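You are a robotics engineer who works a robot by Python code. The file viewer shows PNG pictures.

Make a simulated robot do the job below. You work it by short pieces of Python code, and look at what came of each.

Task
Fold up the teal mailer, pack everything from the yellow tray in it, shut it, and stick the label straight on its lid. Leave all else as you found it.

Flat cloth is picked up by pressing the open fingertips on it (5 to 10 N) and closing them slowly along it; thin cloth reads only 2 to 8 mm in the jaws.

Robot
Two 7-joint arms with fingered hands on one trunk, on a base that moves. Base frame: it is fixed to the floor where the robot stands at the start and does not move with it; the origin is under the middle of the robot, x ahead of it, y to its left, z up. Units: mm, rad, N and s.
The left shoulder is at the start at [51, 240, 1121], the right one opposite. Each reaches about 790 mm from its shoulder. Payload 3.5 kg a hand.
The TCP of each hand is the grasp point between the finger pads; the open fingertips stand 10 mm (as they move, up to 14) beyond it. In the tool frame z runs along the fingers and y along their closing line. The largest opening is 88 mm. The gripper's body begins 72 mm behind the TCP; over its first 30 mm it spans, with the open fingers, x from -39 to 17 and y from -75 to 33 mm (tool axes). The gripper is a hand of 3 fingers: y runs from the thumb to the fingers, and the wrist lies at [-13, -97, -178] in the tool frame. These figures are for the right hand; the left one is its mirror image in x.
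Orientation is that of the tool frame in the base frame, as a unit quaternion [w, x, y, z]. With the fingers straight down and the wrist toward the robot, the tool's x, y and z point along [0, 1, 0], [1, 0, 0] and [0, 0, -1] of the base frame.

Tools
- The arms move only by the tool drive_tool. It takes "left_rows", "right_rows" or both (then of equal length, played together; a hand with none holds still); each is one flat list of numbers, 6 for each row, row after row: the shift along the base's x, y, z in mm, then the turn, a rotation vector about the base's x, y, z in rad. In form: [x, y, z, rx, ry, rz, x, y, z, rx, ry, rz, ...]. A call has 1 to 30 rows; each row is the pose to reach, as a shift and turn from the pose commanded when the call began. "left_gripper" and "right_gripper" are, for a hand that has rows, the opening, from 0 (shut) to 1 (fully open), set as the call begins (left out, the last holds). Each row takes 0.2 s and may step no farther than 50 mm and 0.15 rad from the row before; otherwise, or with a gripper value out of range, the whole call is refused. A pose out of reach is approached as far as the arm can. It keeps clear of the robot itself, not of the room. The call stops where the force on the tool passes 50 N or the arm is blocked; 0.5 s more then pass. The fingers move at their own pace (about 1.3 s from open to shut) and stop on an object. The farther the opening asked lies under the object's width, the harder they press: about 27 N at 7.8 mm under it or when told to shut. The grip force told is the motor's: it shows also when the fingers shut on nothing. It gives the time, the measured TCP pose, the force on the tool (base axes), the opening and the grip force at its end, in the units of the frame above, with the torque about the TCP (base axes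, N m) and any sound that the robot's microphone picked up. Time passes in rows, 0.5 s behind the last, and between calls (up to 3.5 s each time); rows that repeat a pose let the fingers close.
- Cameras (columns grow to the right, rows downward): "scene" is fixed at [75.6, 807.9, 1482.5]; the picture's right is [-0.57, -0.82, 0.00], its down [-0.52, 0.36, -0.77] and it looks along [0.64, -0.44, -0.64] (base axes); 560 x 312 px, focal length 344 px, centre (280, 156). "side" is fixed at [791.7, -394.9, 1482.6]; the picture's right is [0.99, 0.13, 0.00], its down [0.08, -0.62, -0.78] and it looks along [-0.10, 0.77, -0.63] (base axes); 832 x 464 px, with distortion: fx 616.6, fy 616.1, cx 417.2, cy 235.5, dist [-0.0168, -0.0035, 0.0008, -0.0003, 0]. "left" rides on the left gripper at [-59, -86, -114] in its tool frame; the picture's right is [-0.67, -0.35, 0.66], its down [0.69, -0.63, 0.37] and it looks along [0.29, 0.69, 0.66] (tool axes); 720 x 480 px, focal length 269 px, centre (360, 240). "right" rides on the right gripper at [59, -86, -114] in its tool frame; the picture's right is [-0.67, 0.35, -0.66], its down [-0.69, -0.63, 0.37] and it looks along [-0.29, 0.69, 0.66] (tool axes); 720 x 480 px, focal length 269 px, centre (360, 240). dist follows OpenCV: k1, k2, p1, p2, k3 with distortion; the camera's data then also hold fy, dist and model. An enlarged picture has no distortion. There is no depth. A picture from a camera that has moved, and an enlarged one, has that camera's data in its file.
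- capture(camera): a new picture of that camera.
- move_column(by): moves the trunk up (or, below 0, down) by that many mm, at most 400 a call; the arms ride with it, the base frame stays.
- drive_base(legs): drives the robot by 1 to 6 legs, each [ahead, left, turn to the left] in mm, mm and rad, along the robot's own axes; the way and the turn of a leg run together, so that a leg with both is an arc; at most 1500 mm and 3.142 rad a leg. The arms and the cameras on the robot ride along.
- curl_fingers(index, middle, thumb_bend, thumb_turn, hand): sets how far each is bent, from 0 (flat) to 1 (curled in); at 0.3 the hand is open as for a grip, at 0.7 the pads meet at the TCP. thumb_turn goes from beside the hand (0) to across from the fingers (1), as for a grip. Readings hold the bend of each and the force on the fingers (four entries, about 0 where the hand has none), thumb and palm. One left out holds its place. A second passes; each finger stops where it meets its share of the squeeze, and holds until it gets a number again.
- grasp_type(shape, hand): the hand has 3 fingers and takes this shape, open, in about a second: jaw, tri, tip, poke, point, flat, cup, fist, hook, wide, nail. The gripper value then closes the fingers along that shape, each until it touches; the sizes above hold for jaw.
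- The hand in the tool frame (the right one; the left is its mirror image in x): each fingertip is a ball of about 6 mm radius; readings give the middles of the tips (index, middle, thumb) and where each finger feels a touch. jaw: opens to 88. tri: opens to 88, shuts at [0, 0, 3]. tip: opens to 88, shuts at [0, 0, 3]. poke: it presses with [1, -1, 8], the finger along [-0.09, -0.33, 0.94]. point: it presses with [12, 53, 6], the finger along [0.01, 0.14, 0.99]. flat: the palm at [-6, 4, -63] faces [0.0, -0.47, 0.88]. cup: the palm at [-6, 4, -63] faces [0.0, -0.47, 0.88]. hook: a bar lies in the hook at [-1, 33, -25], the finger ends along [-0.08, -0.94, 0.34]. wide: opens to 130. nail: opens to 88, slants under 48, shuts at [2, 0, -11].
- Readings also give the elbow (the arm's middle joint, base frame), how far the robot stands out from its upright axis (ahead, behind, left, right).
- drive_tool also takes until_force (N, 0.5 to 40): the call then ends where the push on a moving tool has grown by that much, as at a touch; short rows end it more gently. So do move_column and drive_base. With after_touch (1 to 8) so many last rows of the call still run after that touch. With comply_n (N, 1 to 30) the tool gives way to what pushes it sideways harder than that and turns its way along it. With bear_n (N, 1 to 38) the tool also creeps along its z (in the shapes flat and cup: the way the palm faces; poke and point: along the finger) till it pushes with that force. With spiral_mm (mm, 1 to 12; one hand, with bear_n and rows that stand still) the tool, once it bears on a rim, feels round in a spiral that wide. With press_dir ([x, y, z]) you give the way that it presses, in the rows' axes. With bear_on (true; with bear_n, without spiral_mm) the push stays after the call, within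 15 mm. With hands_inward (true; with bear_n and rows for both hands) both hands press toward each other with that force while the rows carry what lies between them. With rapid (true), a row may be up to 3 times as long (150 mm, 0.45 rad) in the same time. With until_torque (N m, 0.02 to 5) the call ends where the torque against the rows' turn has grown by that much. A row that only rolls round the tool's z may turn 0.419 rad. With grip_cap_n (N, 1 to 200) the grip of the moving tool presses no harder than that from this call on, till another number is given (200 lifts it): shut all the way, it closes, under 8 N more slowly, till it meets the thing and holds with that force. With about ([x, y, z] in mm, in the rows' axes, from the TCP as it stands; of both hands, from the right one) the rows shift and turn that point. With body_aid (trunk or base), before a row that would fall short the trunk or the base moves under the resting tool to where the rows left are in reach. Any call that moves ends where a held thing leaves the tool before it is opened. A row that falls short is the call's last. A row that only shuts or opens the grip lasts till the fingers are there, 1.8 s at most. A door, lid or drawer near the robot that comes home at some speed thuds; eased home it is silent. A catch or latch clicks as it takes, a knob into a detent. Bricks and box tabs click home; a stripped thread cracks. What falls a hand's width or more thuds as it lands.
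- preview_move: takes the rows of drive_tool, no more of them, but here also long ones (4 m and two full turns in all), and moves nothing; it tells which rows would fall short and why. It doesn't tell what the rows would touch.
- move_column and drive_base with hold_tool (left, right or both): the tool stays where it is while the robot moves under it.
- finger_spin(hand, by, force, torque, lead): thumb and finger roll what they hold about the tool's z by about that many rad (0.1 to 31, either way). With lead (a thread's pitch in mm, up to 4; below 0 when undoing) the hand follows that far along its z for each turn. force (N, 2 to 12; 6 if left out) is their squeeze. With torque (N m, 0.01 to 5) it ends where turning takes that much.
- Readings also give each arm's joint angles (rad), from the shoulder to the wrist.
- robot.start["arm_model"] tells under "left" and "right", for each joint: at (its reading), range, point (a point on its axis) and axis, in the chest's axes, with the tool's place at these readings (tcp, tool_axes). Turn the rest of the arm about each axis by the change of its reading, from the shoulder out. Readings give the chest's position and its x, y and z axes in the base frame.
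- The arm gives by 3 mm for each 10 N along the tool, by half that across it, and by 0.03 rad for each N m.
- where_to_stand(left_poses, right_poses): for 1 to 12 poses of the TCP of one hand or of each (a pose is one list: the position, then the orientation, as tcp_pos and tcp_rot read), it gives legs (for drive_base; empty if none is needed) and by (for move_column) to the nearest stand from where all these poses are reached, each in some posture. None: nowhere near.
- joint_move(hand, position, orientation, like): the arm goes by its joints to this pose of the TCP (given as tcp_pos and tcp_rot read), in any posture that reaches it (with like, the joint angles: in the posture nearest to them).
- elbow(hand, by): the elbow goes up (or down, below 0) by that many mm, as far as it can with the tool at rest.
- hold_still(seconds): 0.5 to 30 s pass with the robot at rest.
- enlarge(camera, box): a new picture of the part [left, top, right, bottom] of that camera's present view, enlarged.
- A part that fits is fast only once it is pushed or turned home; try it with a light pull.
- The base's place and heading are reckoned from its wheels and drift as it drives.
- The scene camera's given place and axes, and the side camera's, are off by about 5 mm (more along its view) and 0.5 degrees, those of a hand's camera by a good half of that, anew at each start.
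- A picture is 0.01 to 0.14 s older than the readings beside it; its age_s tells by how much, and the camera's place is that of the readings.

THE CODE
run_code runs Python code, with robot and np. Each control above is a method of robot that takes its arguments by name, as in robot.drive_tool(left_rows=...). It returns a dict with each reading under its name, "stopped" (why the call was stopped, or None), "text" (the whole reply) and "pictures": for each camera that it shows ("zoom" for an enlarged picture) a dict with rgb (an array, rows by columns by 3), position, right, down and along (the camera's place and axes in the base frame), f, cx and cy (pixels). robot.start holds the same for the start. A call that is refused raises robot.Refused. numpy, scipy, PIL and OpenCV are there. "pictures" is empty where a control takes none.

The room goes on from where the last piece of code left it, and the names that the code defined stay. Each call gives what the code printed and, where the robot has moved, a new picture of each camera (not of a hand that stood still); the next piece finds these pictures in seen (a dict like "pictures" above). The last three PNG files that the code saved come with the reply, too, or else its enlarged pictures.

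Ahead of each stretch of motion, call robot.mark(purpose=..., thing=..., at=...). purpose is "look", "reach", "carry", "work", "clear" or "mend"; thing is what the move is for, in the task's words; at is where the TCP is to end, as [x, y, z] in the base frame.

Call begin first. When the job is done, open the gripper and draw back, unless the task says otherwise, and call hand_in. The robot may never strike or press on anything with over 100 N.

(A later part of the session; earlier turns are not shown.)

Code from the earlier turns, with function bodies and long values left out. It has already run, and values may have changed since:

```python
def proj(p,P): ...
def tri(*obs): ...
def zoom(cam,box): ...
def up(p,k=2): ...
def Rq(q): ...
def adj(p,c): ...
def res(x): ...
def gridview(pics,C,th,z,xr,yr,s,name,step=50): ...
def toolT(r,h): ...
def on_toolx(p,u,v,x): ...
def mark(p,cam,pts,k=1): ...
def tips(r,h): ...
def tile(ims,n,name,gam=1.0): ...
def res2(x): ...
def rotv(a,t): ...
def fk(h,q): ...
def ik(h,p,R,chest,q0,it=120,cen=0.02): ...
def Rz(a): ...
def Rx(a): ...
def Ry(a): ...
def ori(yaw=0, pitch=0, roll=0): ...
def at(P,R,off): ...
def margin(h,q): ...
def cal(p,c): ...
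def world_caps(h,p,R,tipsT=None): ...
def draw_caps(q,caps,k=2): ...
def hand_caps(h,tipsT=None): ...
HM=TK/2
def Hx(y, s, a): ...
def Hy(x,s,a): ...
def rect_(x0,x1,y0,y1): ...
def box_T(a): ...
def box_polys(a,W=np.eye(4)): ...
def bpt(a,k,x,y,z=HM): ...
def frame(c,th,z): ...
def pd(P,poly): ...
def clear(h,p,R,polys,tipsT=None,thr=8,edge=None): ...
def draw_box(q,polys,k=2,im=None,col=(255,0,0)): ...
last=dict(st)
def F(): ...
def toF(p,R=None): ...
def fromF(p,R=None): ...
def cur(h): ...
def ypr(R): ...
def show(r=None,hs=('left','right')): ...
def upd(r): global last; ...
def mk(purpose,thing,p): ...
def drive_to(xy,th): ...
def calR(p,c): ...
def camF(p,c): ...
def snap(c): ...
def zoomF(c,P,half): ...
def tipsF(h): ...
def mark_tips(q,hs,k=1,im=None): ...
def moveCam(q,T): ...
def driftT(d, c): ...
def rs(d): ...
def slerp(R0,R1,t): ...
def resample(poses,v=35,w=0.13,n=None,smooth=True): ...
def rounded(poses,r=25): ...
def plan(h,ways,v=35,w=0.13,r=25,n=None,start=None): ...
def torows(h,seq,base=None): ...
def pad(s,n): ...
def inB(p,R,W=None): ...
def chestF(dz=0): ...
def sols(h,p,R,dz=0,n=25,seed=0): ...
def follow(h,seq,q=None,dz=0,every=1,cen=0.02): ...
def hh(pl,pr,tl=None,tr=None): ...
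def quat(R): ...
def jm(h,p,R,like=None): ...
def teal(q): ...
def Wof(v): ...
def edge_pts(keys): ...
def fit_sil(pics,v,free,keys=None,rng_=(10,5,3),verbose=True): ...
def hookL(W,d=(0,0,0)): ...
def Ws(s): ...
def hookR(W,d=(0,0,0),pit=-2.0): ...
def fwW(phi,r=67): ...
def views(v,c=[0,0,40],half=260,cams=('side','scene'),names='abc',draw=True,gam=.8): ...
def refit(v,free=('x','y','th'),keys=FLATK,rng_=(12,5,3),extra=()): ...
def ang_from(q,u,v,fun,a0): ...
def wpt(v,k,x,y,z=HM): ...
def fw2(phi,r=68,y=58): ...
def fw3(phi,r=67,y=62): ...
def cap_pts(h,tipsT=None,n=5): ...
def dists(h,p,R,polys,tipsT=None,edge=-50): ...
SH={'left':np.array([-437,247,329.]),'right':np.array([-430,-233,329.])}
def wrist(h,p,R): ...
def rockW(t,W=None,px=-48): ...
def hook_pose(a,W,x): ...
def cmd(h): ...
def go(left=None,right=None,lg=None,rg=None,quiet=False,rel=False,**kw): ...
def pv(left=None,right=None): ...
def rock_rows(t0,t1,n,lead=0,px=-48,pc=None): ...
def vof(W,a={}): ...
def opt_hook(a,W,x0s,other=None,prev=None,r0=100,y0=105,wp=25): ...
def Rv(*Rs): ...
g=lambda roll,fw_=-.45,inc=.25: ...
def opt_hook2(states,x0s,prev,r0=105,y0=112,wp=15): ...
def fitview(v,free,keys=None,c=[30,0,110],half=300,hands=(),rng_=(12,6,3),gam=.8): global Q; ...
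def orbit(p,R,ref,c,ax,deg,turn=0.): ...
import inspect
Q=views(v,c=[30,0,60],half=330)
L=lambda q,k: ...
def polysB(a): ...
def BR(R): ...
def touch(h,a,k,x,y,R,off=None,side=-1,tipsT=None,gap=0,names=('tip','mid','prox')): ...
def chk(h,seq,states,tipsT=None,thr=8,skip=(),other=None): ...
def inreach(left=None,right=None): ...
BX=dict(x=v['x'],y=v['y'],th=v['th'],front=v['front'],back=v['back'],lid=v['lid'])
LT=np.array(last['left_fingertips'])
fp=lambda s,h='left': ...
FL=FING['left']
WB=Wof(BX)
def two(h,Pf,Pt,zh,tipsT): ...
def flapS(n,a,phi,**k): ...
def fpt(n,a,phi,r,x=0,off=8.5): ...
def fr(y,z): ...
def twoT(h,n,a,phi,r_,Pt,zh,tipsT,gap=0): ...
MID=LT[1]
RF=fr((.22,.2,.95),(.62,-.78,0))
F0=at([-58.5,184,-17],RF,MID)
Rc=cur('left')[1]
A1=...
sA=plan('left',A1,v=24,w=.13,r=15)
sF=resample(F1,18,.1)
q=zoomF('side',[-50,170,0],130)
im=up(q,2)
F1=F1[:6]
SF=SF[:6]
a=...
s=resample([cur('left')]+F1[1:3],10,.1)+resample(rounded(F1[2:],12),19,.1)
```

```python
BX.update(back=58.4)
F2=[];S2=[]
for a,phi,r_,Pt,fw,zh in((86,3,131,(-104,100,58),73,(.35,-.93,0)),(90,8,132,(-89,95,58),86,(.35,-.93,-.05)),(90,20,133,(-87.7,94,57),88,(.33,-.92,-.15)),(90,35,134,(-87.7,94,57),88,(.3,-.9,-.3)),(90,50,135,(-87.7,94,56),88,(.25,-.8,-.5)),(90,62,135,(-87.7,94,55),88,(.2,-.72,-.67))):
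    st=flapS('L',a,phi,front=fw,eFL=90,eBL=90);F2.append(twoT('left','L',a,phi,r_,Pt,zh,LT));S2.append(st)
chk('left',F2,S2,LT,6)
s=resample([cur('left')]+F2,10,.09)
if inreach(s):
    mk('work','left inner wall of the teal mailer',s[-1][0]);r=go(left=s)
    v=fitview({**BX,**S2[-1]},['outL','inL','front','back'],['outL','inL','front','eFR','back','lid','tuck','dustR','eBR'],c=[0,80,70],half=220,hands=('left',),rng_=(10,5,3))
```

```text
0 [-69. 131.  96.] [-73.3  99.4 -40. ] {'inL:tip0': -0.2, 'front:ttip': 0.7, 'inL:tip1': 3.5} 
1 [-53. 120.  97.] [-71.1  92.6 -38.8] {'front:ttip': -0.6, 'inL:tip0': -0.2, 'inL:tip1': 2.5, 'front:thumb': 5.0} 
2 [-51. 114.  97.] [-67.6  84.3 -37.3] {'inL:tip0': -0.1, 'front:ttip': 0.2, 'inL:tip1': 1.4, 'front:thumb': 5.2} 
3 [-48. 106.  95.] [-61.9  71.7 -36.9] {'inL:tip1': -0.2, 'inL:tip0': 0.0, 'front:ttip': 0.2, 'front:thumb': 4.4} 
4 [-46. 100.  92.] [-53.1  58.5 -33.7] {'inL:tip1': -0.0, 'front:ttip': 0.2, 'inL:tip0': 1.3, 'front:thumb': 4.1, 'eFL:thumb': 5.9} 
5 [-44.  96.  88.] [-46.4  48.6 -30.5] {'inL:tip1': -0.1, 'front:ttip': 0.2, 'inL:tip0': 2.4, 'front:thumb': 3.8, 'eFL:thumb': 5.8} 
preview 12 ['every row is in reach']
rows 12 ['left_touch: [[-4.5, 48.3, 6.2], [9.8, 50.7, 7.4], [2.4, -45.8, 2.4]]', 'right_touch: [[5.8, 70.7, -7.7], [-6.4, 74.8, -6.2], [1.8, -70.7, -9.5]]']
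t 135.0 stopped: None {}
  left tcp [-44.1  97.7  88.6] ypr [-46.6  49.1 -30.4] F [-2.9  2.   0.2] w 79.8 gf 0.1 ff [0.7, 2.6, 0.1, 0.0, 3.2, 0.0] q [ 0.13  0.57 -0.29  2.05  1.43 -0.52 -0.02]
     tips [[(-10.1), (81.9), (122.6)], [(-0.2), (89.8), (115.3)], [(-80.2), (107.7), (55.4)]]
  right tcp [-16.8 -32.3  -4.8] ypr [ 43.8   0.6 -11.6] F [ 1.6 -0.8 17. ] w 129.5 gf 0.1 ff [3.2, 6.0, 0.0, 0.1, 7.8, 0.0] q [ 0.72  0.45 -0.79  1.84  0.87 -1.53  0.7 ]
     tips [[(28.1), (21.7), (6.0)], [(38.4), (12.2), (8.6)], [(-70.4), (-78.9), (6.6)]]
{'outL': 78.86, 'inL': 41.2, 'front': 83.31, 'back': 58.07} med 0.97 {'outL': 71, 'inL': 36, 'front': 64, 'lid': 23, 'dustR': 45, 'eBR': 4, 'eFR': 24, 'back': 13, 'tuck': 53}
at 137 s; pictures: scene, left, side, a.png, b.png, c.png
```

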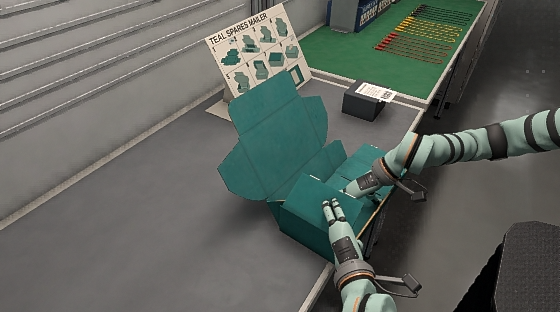

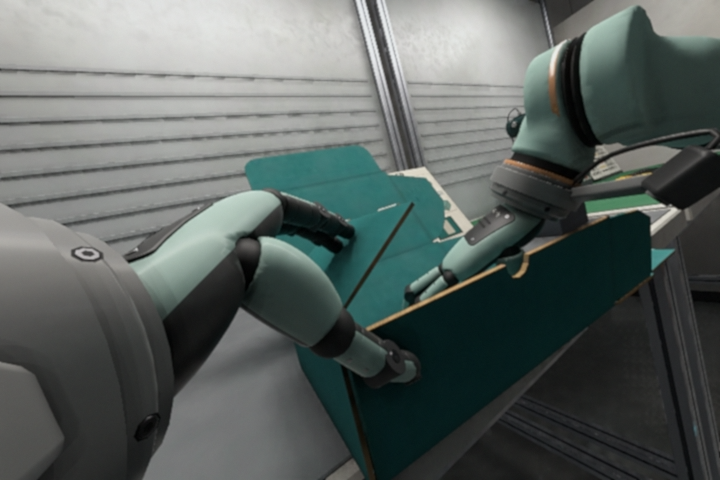

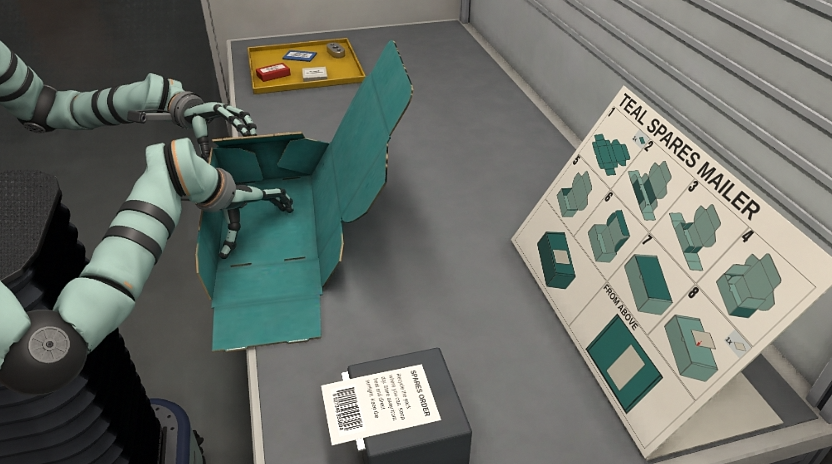

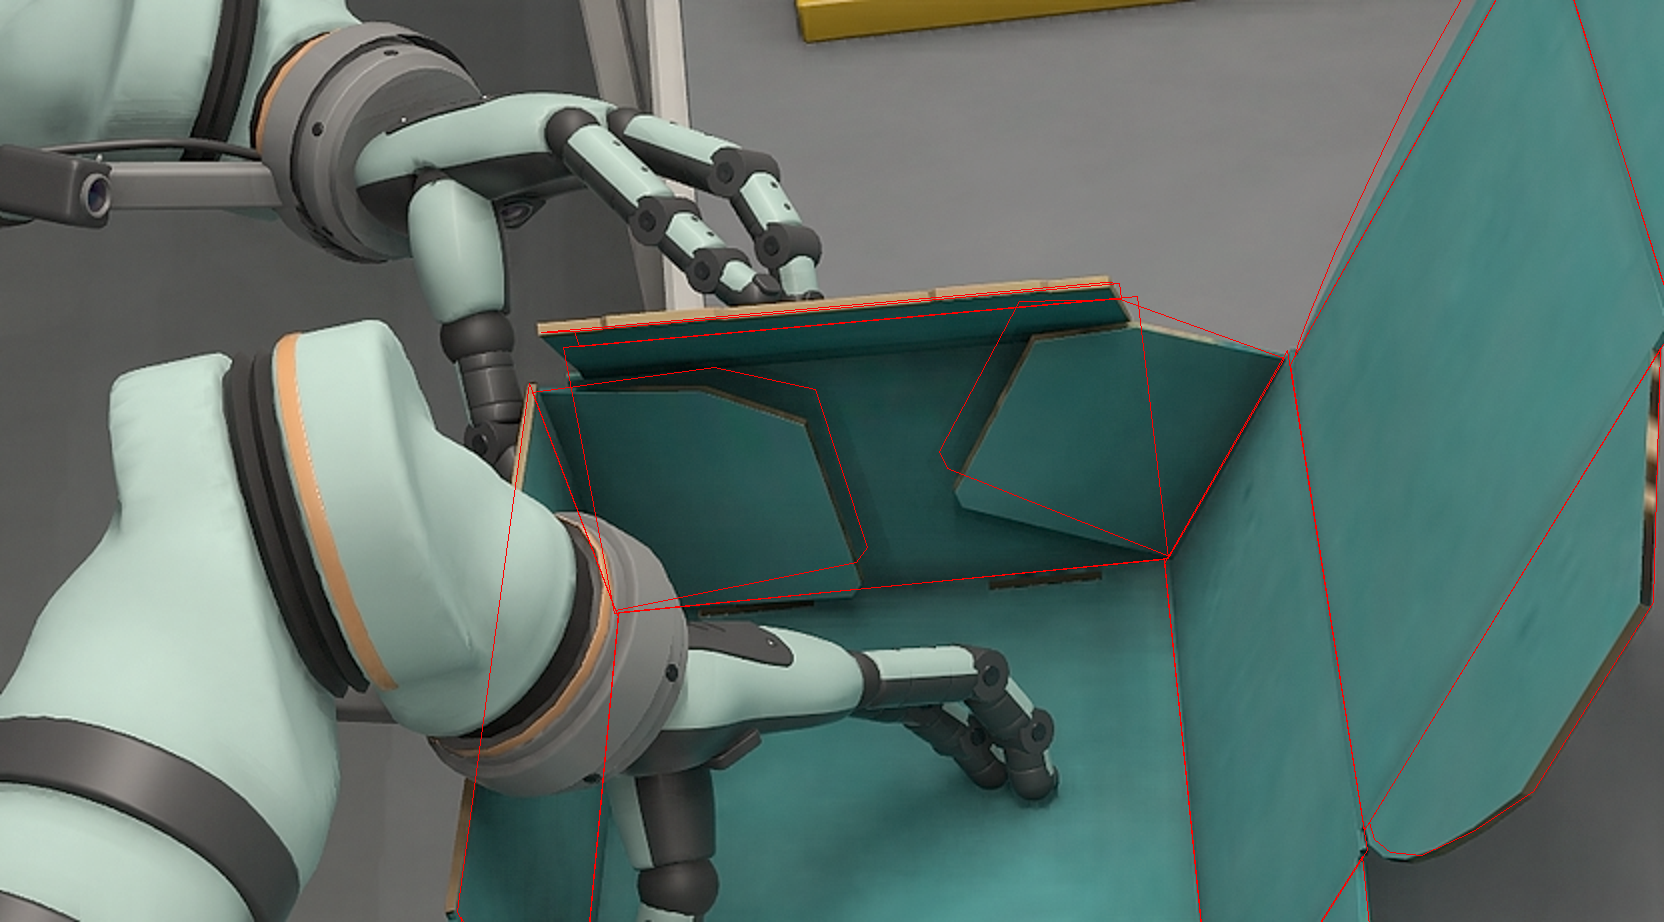

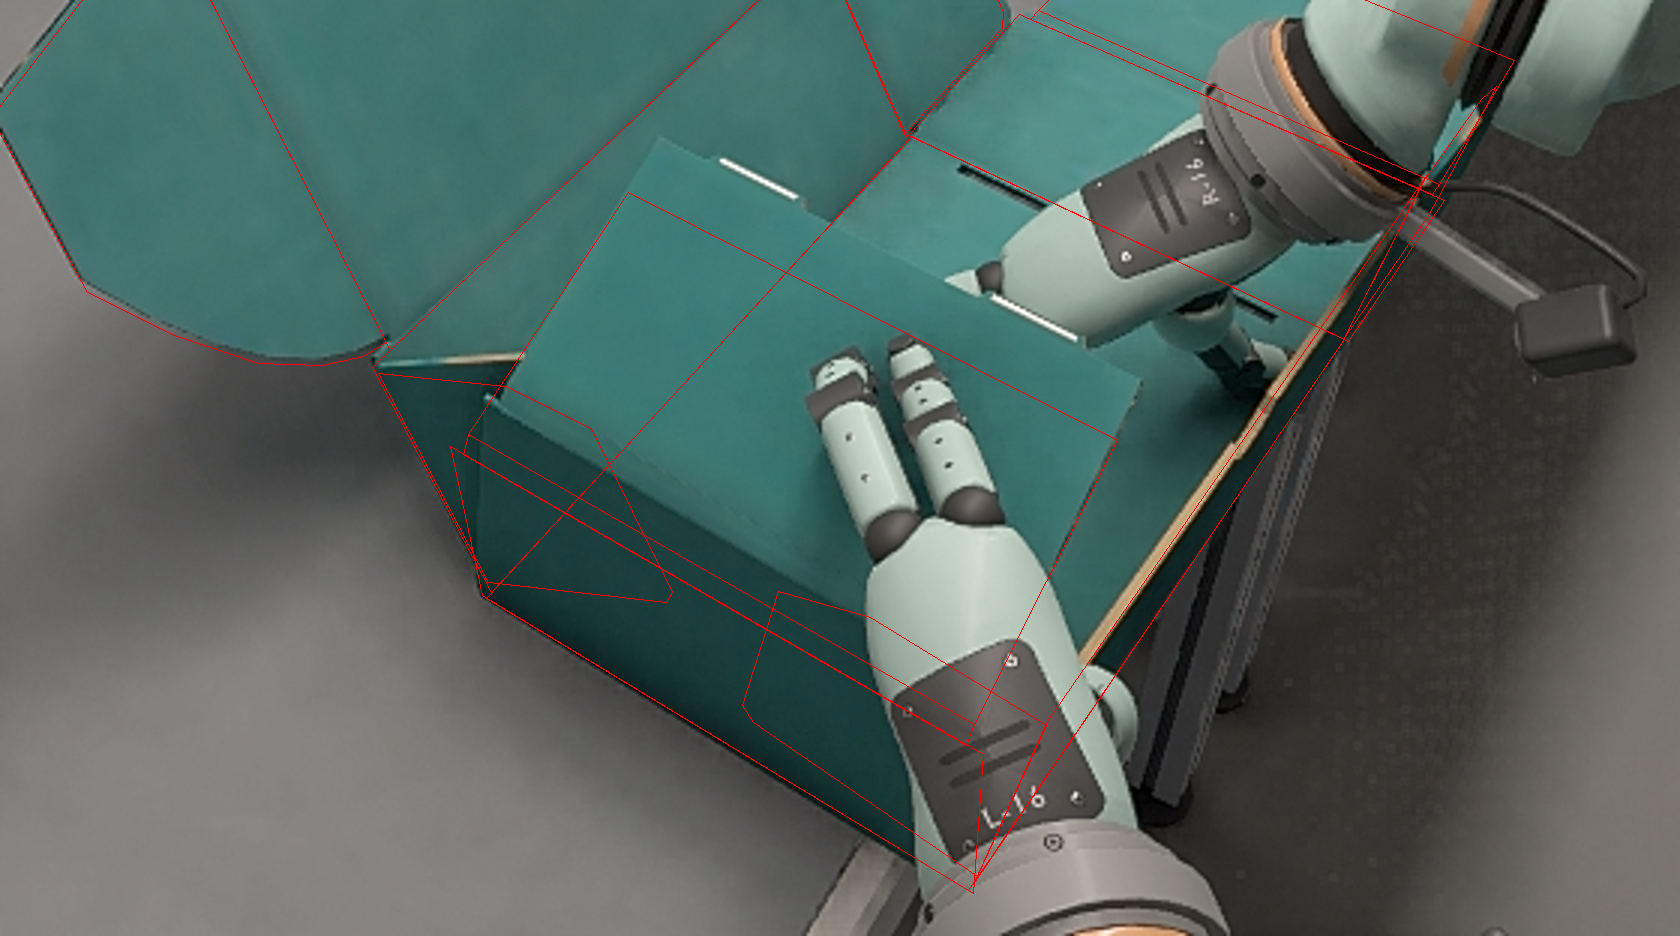

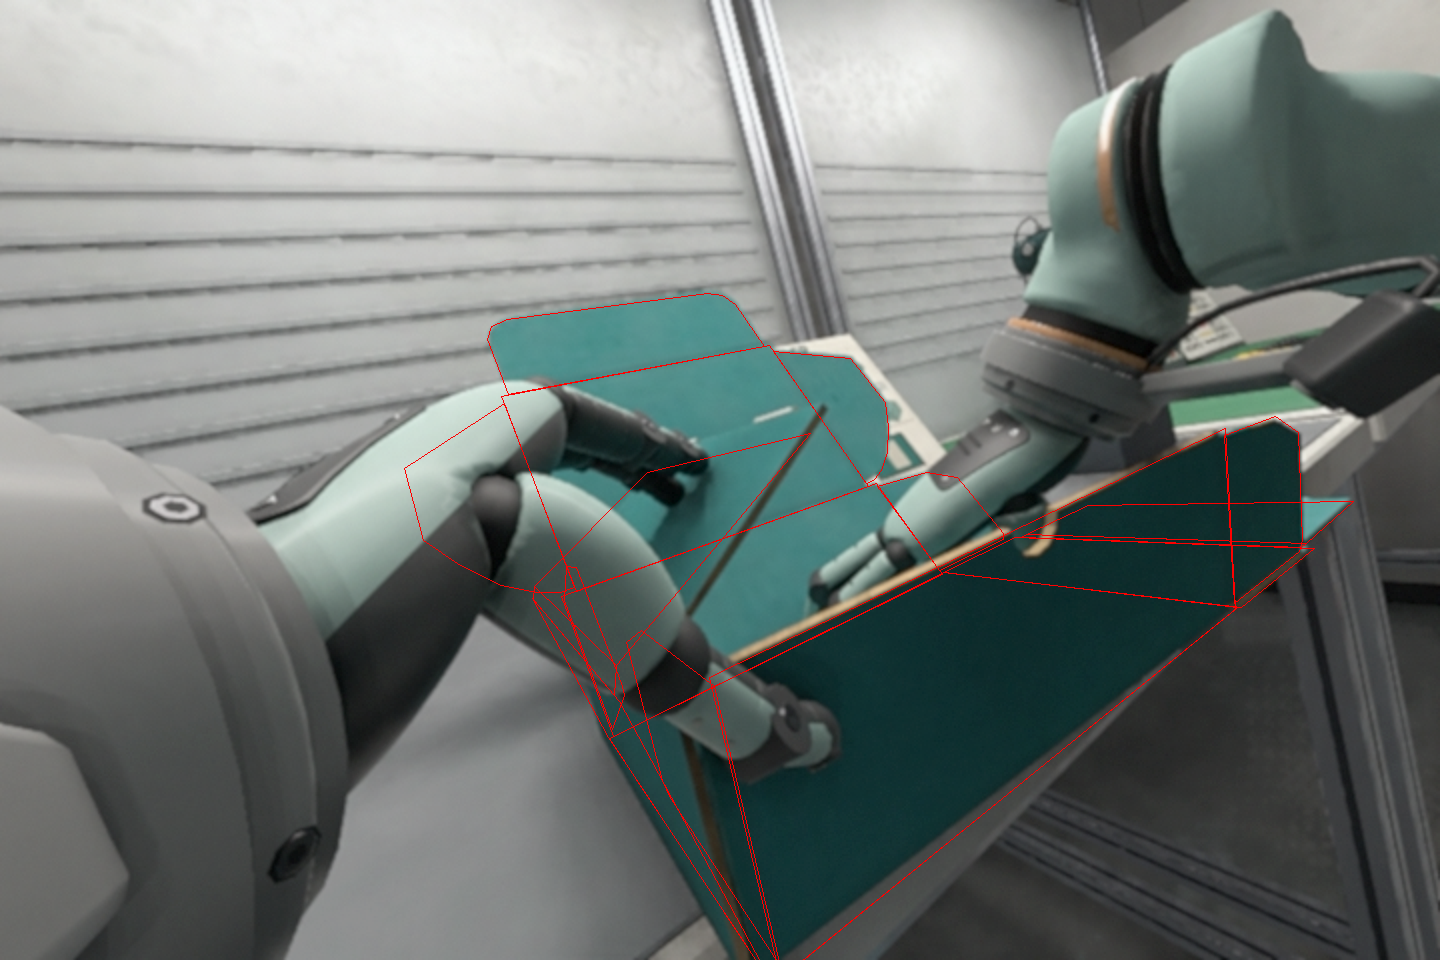

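```python
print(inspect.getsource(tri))
WI=np.linalg.inv(WB);toB=lambda P:(WI@np.r_[P,1])[:3].round(1)
qs,qc,ql=Q
print(tri([(qs,539/2,324/2),(qc,1141/3,380/3),(ql,825/2,407/2)]))
print(tri([(qs,1108/2,277/2),(qc,659/3,138/3)]))
print([toB(t) for t in tipsF('left')])
```

```text
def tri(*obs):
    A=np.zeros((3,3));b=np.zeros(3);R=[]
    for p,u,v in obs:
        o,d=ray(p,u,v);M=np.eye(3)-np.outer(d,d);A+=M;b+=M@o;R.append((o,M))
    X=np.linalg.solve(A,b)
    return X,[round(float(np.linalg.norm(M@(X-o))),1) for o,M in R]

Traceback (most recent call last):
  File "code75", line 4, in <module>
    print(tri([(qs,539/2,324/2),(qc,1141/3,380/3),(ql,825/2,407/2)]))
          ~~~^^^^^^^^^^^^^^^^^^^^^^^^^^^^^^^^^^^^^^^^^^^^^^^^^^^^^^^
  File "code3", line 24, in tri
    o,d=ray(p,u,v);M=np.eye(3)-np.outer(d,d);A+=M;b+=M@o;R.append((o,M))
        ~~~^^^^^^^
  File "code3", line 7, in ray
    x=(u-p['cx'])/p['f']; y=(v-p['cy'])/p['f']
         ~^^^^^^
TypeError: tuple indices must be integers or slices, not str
at 137 s; pictures: none, as the robot has not moved
```

```python
for o in ([(qs,539/2,324/2),(qc,1141/3,380/3),(ql,825/2,407/2)],[(qs,1108/2,277/2),(qc,659/3,138/3)]):
    X,e=tri(*o);print(toB(X),e)
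print([toB(t) for t in tipsF('left')])
for a in (90,92,94):
  for b,i in ((30,25),(45,12),(20,35)):
    st=dict(outL=a,brL=b,inL=i);print(a,b,i,bpt(st,'inL',71.3,282,0).round(1),bpt(st,'outL',78.3,199.5,0).round(1), proj(qc,inB(bpt(st,'outL',78.3,199.5,0),np.eye(3))[0])*3)
v=fitview({**BX,'outL':92,'brL':28,'inL':27,'front':85,'eFL':97,'eBL':100},['outL','inL','front','back'],['outL','inL','front','eFR','back','lid','tuck','dustR','eBR'],c=[0,80,70],half=200,hands=('left',),rng_=(4,3))
```

```text
[-68.9  55.6 129.7] [0.8, 2.2, 2.6]
[ 72.   52.5 131. ] [0.5, 0.5]
[array([-15.7,  75.1, 122.6]), array([ -6.3,  83.6, 115.3]), array([-87.5,  95.8,  55.4])]
90 30 25 [ 71.3  55.5 130.9] [ 78.3 121.7  80.6] [481.9272 410.309 ]
90 45 12 [ 71.3  52.7 127.7] [ 78.3 121.7  80.6] [481.9272 410.309 ]
90 20 35 [ 71.3  56.5 131.3] [ 78.3 121.7  80.6] [481.9272 410.309 ]
92 30 25 [ 71.3  51.  128.5] [ 78.3 118.9  80.6] [488.1845 403.987 ]
92 45 12 [ 71.3  48.3 125.3] [ 78.3 118.9  80.6] [488.1845 403.987 ]
92 20 35 [ 71.3  52.  129. ] [ 78.3 118.9  80.6] [488.1845 403.987 ]
94 30 25 [ 71.3  46.6 126. ] [ 78.3 116.2  80.5] [494.4042 397.945 ]
94 45 12 [ 71.3  44.  122.7] [ 78.3 116.2  80.5] [494.4042 397.945 ]
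94 20 35 [ 71.3  47.6 126.6] [ 78.3 116.2  80.5] [494.4042 397.945 ]
{'outL': 91.07, 'inL': 27.56, 'front': 84.03, 'back': 57.93} med 0.85 {'outL': 50, 'inL': 40, 'front': 72, 'lid': 20, 'dustR': 40, 'eFR': 24, 'back': 15, 'tuck': 54, 'eBR': 1}
at 140 s; pictures: a.png, b.png, c.png
```

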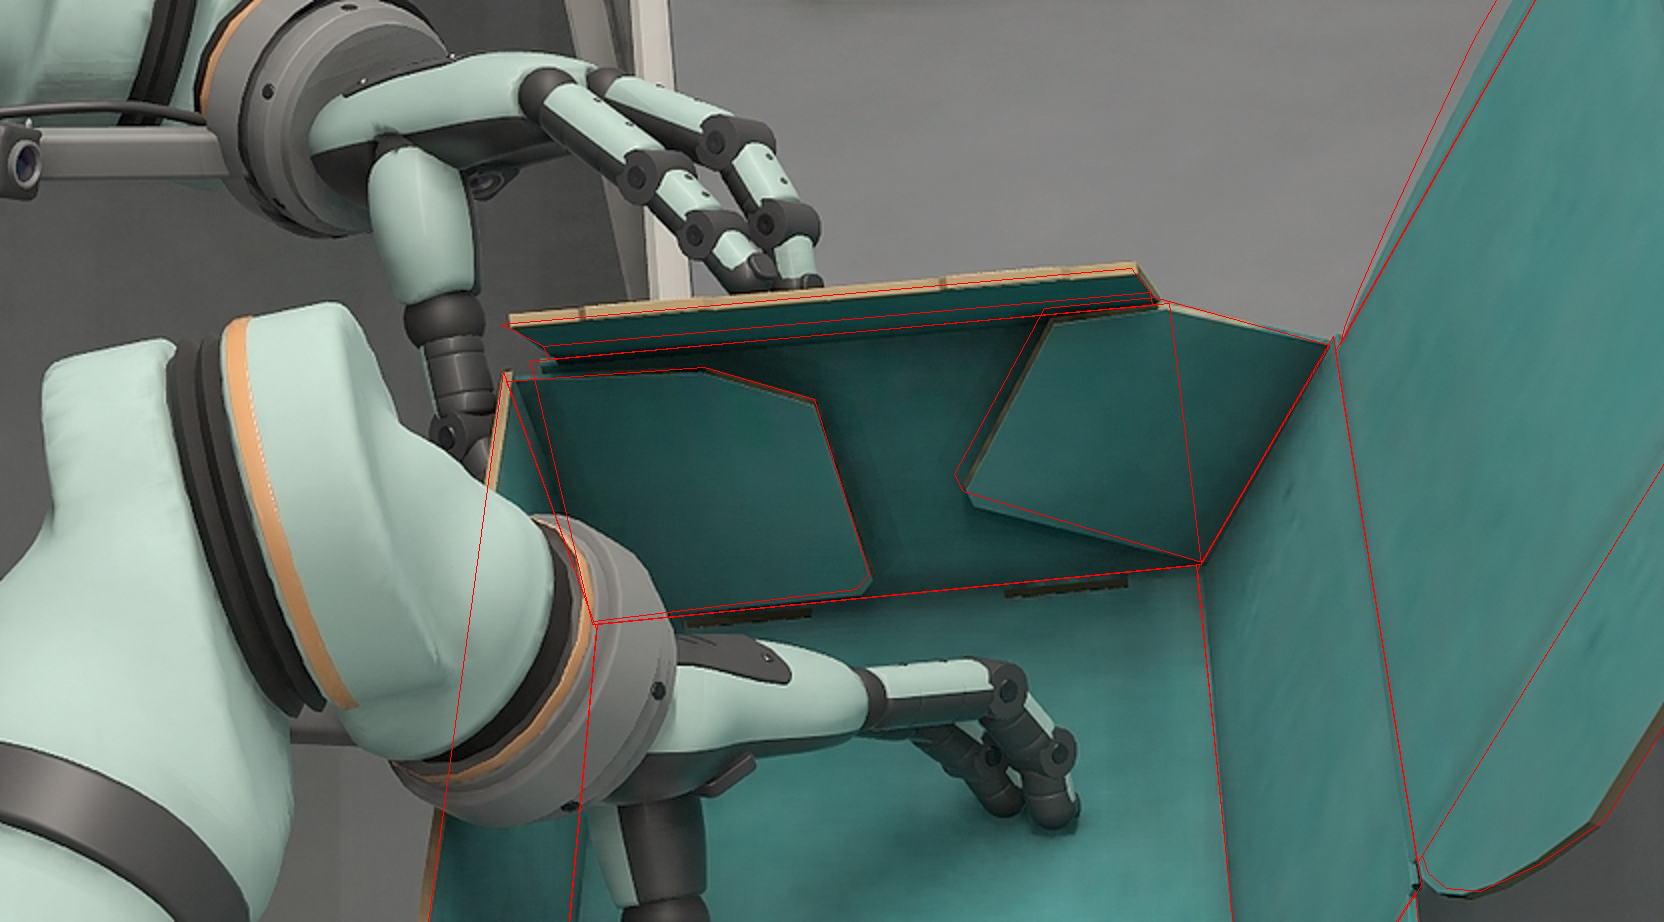

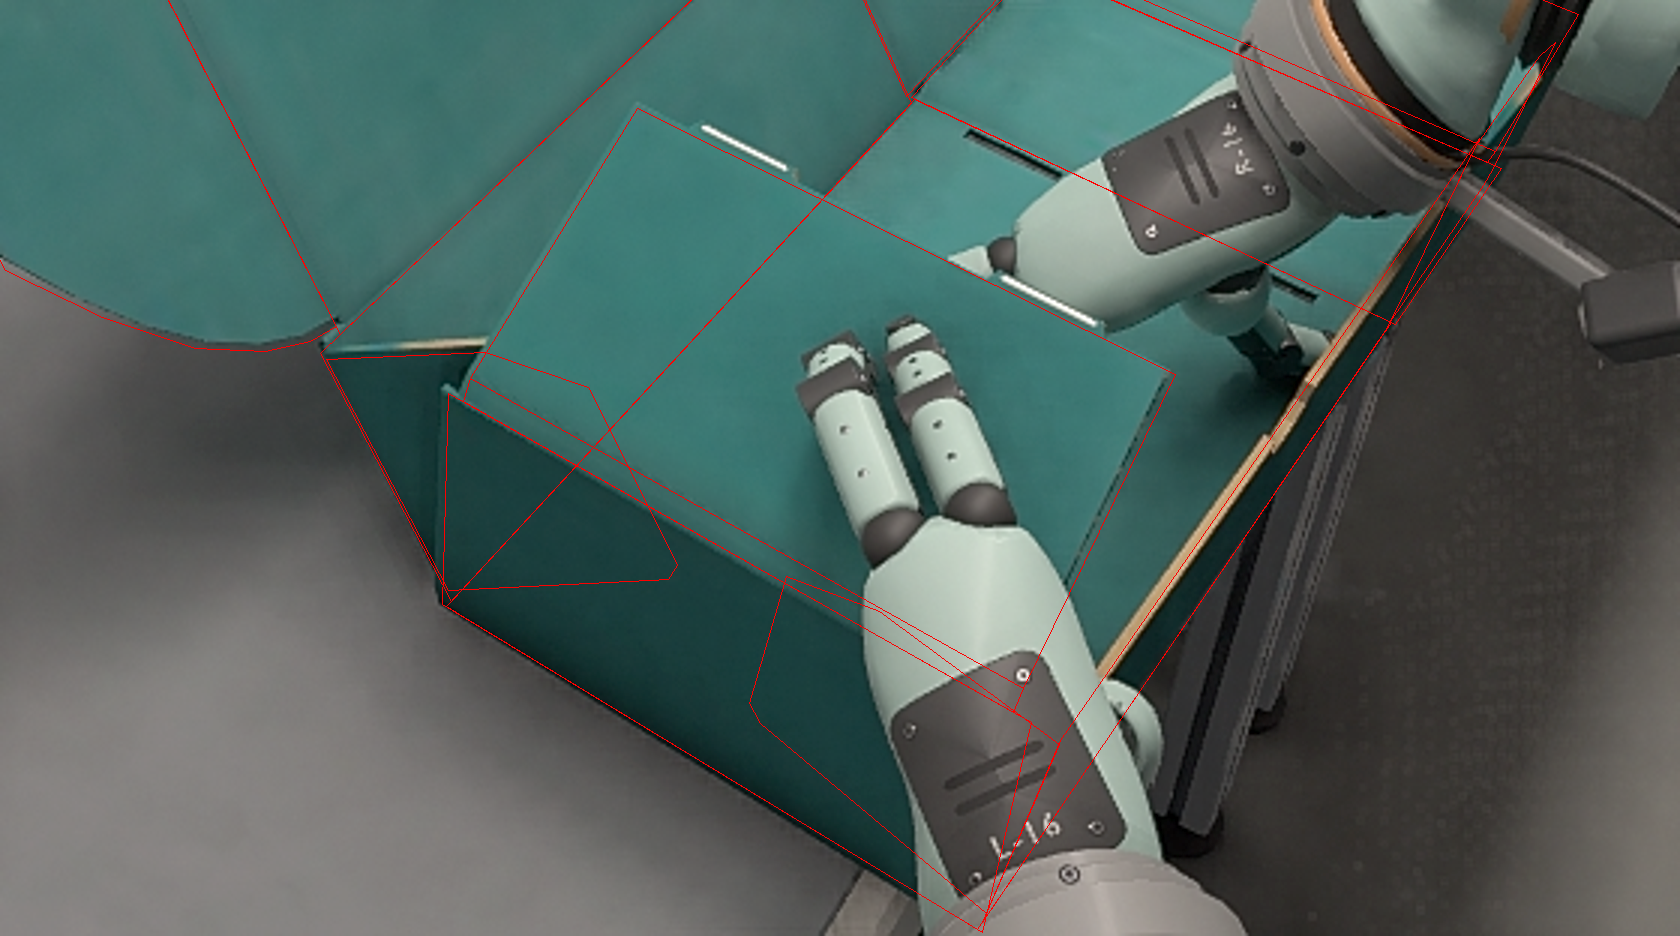

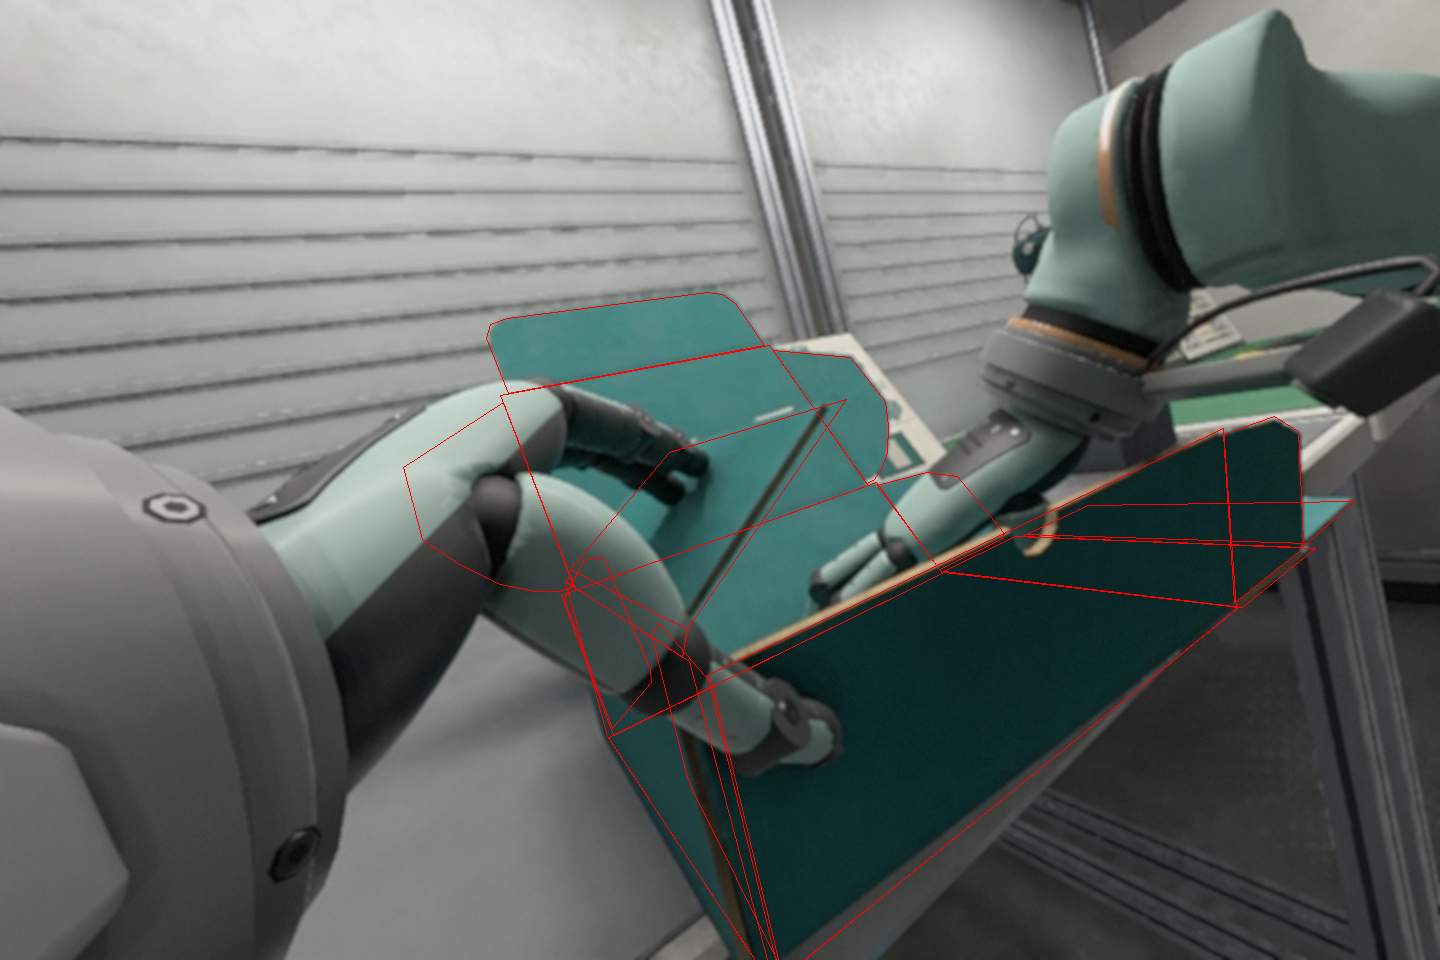

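```python
LT=np.array(last['left_fingertips']);BX.update(x=1.2);WB=Wof(BX);WI=np.linalg.inv(WB)
F3=[];S3=[]
for a,phi,r_,Pt,fw,zh in((91,72,134,(-87.6,95,54),86,(.18,-.66,-.72)),(90.5,82,133,(-87.3,95,53),86,(.16,-.62,-.76)),(90,92,132,(-87.0,95,52),86,(.15,-.6,-.78))):
    st=flapS('L',a,phi,front=fw,eFL=92,eBL=118);F3.append(twoT('left','L',a,phi,r_,Pt,zh,LT));S3.append(st)
chk('left',F3,S3,LT,6);print(fp(F3))
s=resample([cur('left')]+F3,7,.07)
if inreach(s):
    mk('work','left inner wall of the teal mailer',s[-1][0]);r=go(left=s,until_force=5)
    v=fitview({**BX,**flapS('L',90.5,86),'front':86,'eFL':92,'eBL':118},['outL','inL','front','back'],['outL','inL','front','eFR','back','lid','tuck','dustR','eBR'],c=[0,80,70],half=200,hands=('left',),rng_=(5,3))
```

```text
0 [-41.  93.  83.] [-43.   40.4 -29. ] {'front:ttip': -1.7, 'inL:tip1': -0.2, 'front:thumb': 0.5, 'eFL:thumb': 1.7, 'inL:tip0': 4.0} 
1 [-39.  92.  79.] [-39.6  35.1 -28.3] {'front:ttip': -1.9, 'front:thumb': -0.6, 'inL:tip1': -0.2, 'eFL:thumb': 0.8, 'outL:thumb': 4.5} 
2 [-37.  91.  75.] [-36.8  30.5 -28.5] {'front:thumb': -2.2, 'front:ttip': -2.2, 'eFL:thumb': -0.3, 'inL:tip1': -0.1, 'outL:thumb': 3.2} 
[[-1.0, 78.0, 108.0], [3.0, 76.0, 101.0], [6.0, 75.0, 94.0]]
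preview 5 ['every row is in reach']
rows 5 ['left_touch: [-, [12.4, 51.9, 7.8], [3.0, -42.6, 2.3]]', 'right_touch: [[5.6, 70.6, -9.3], [-5.2, 75.4, -6.1], [1.2, -70.6, -8.9]]', "stopped in row 4 (left hand): the force on the tool changed by as much as was asked; the commanded pose now lies on the row's line, as far along as the tool got"]
t 144.3 stopped: stopped in row 4 (left hand): the force on the tool changed by as much as was asked; the commanded pose now lies on the row's line, as far along as the tool got {}
  left tcp [-40.8  93.6  86.2] ypr [-42.6  40.4 -29. ] F [-1.   1.6  2.9] w 76.1 gf 0.0 ff [0.1, 3.1, 0.0, 0.0, 1.7, 0.1] q [ 0.19  0.57 -0.29  2.08  1.24 -0.69  0.26]
     tips [[(-5.3), (75.1), (115.1)], [(4.7), (83.1), (107.8)], [(-77.1), (106.3), (58.3)]]
  right tcp [-16.9 -32.5  -5.1] ypr [ 43.8   0.6 -11.6] F [ 0.9 -0.  16.3] w 129.7 gf 0.0 ff [2.8, 5.6, 0.1, 0.1, 7.9, 0.0] q [ 0.72  0.45 -0.79  1.84  0.87 -1.53  0.7 ]
     tips [[(29.4), (21.9), (7.7)], [(39.0), (11.7), (9.2)], [(-70.5), (-79.1), (6.3)]]
{'outL': 93.07, 'inL': 43.49, 'front': 85.18, 'back': 58.41} med 0.98 {'outL': 46, 'inL': 28, 'front': 93, 'lid': 17, 'dustR': 40, 'eBR': 9, 'eFR': 37, 'back': 12, 'tuck': 52}
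at 146 s; pictures: scene, left, side, a.png, b.png, c.png
```

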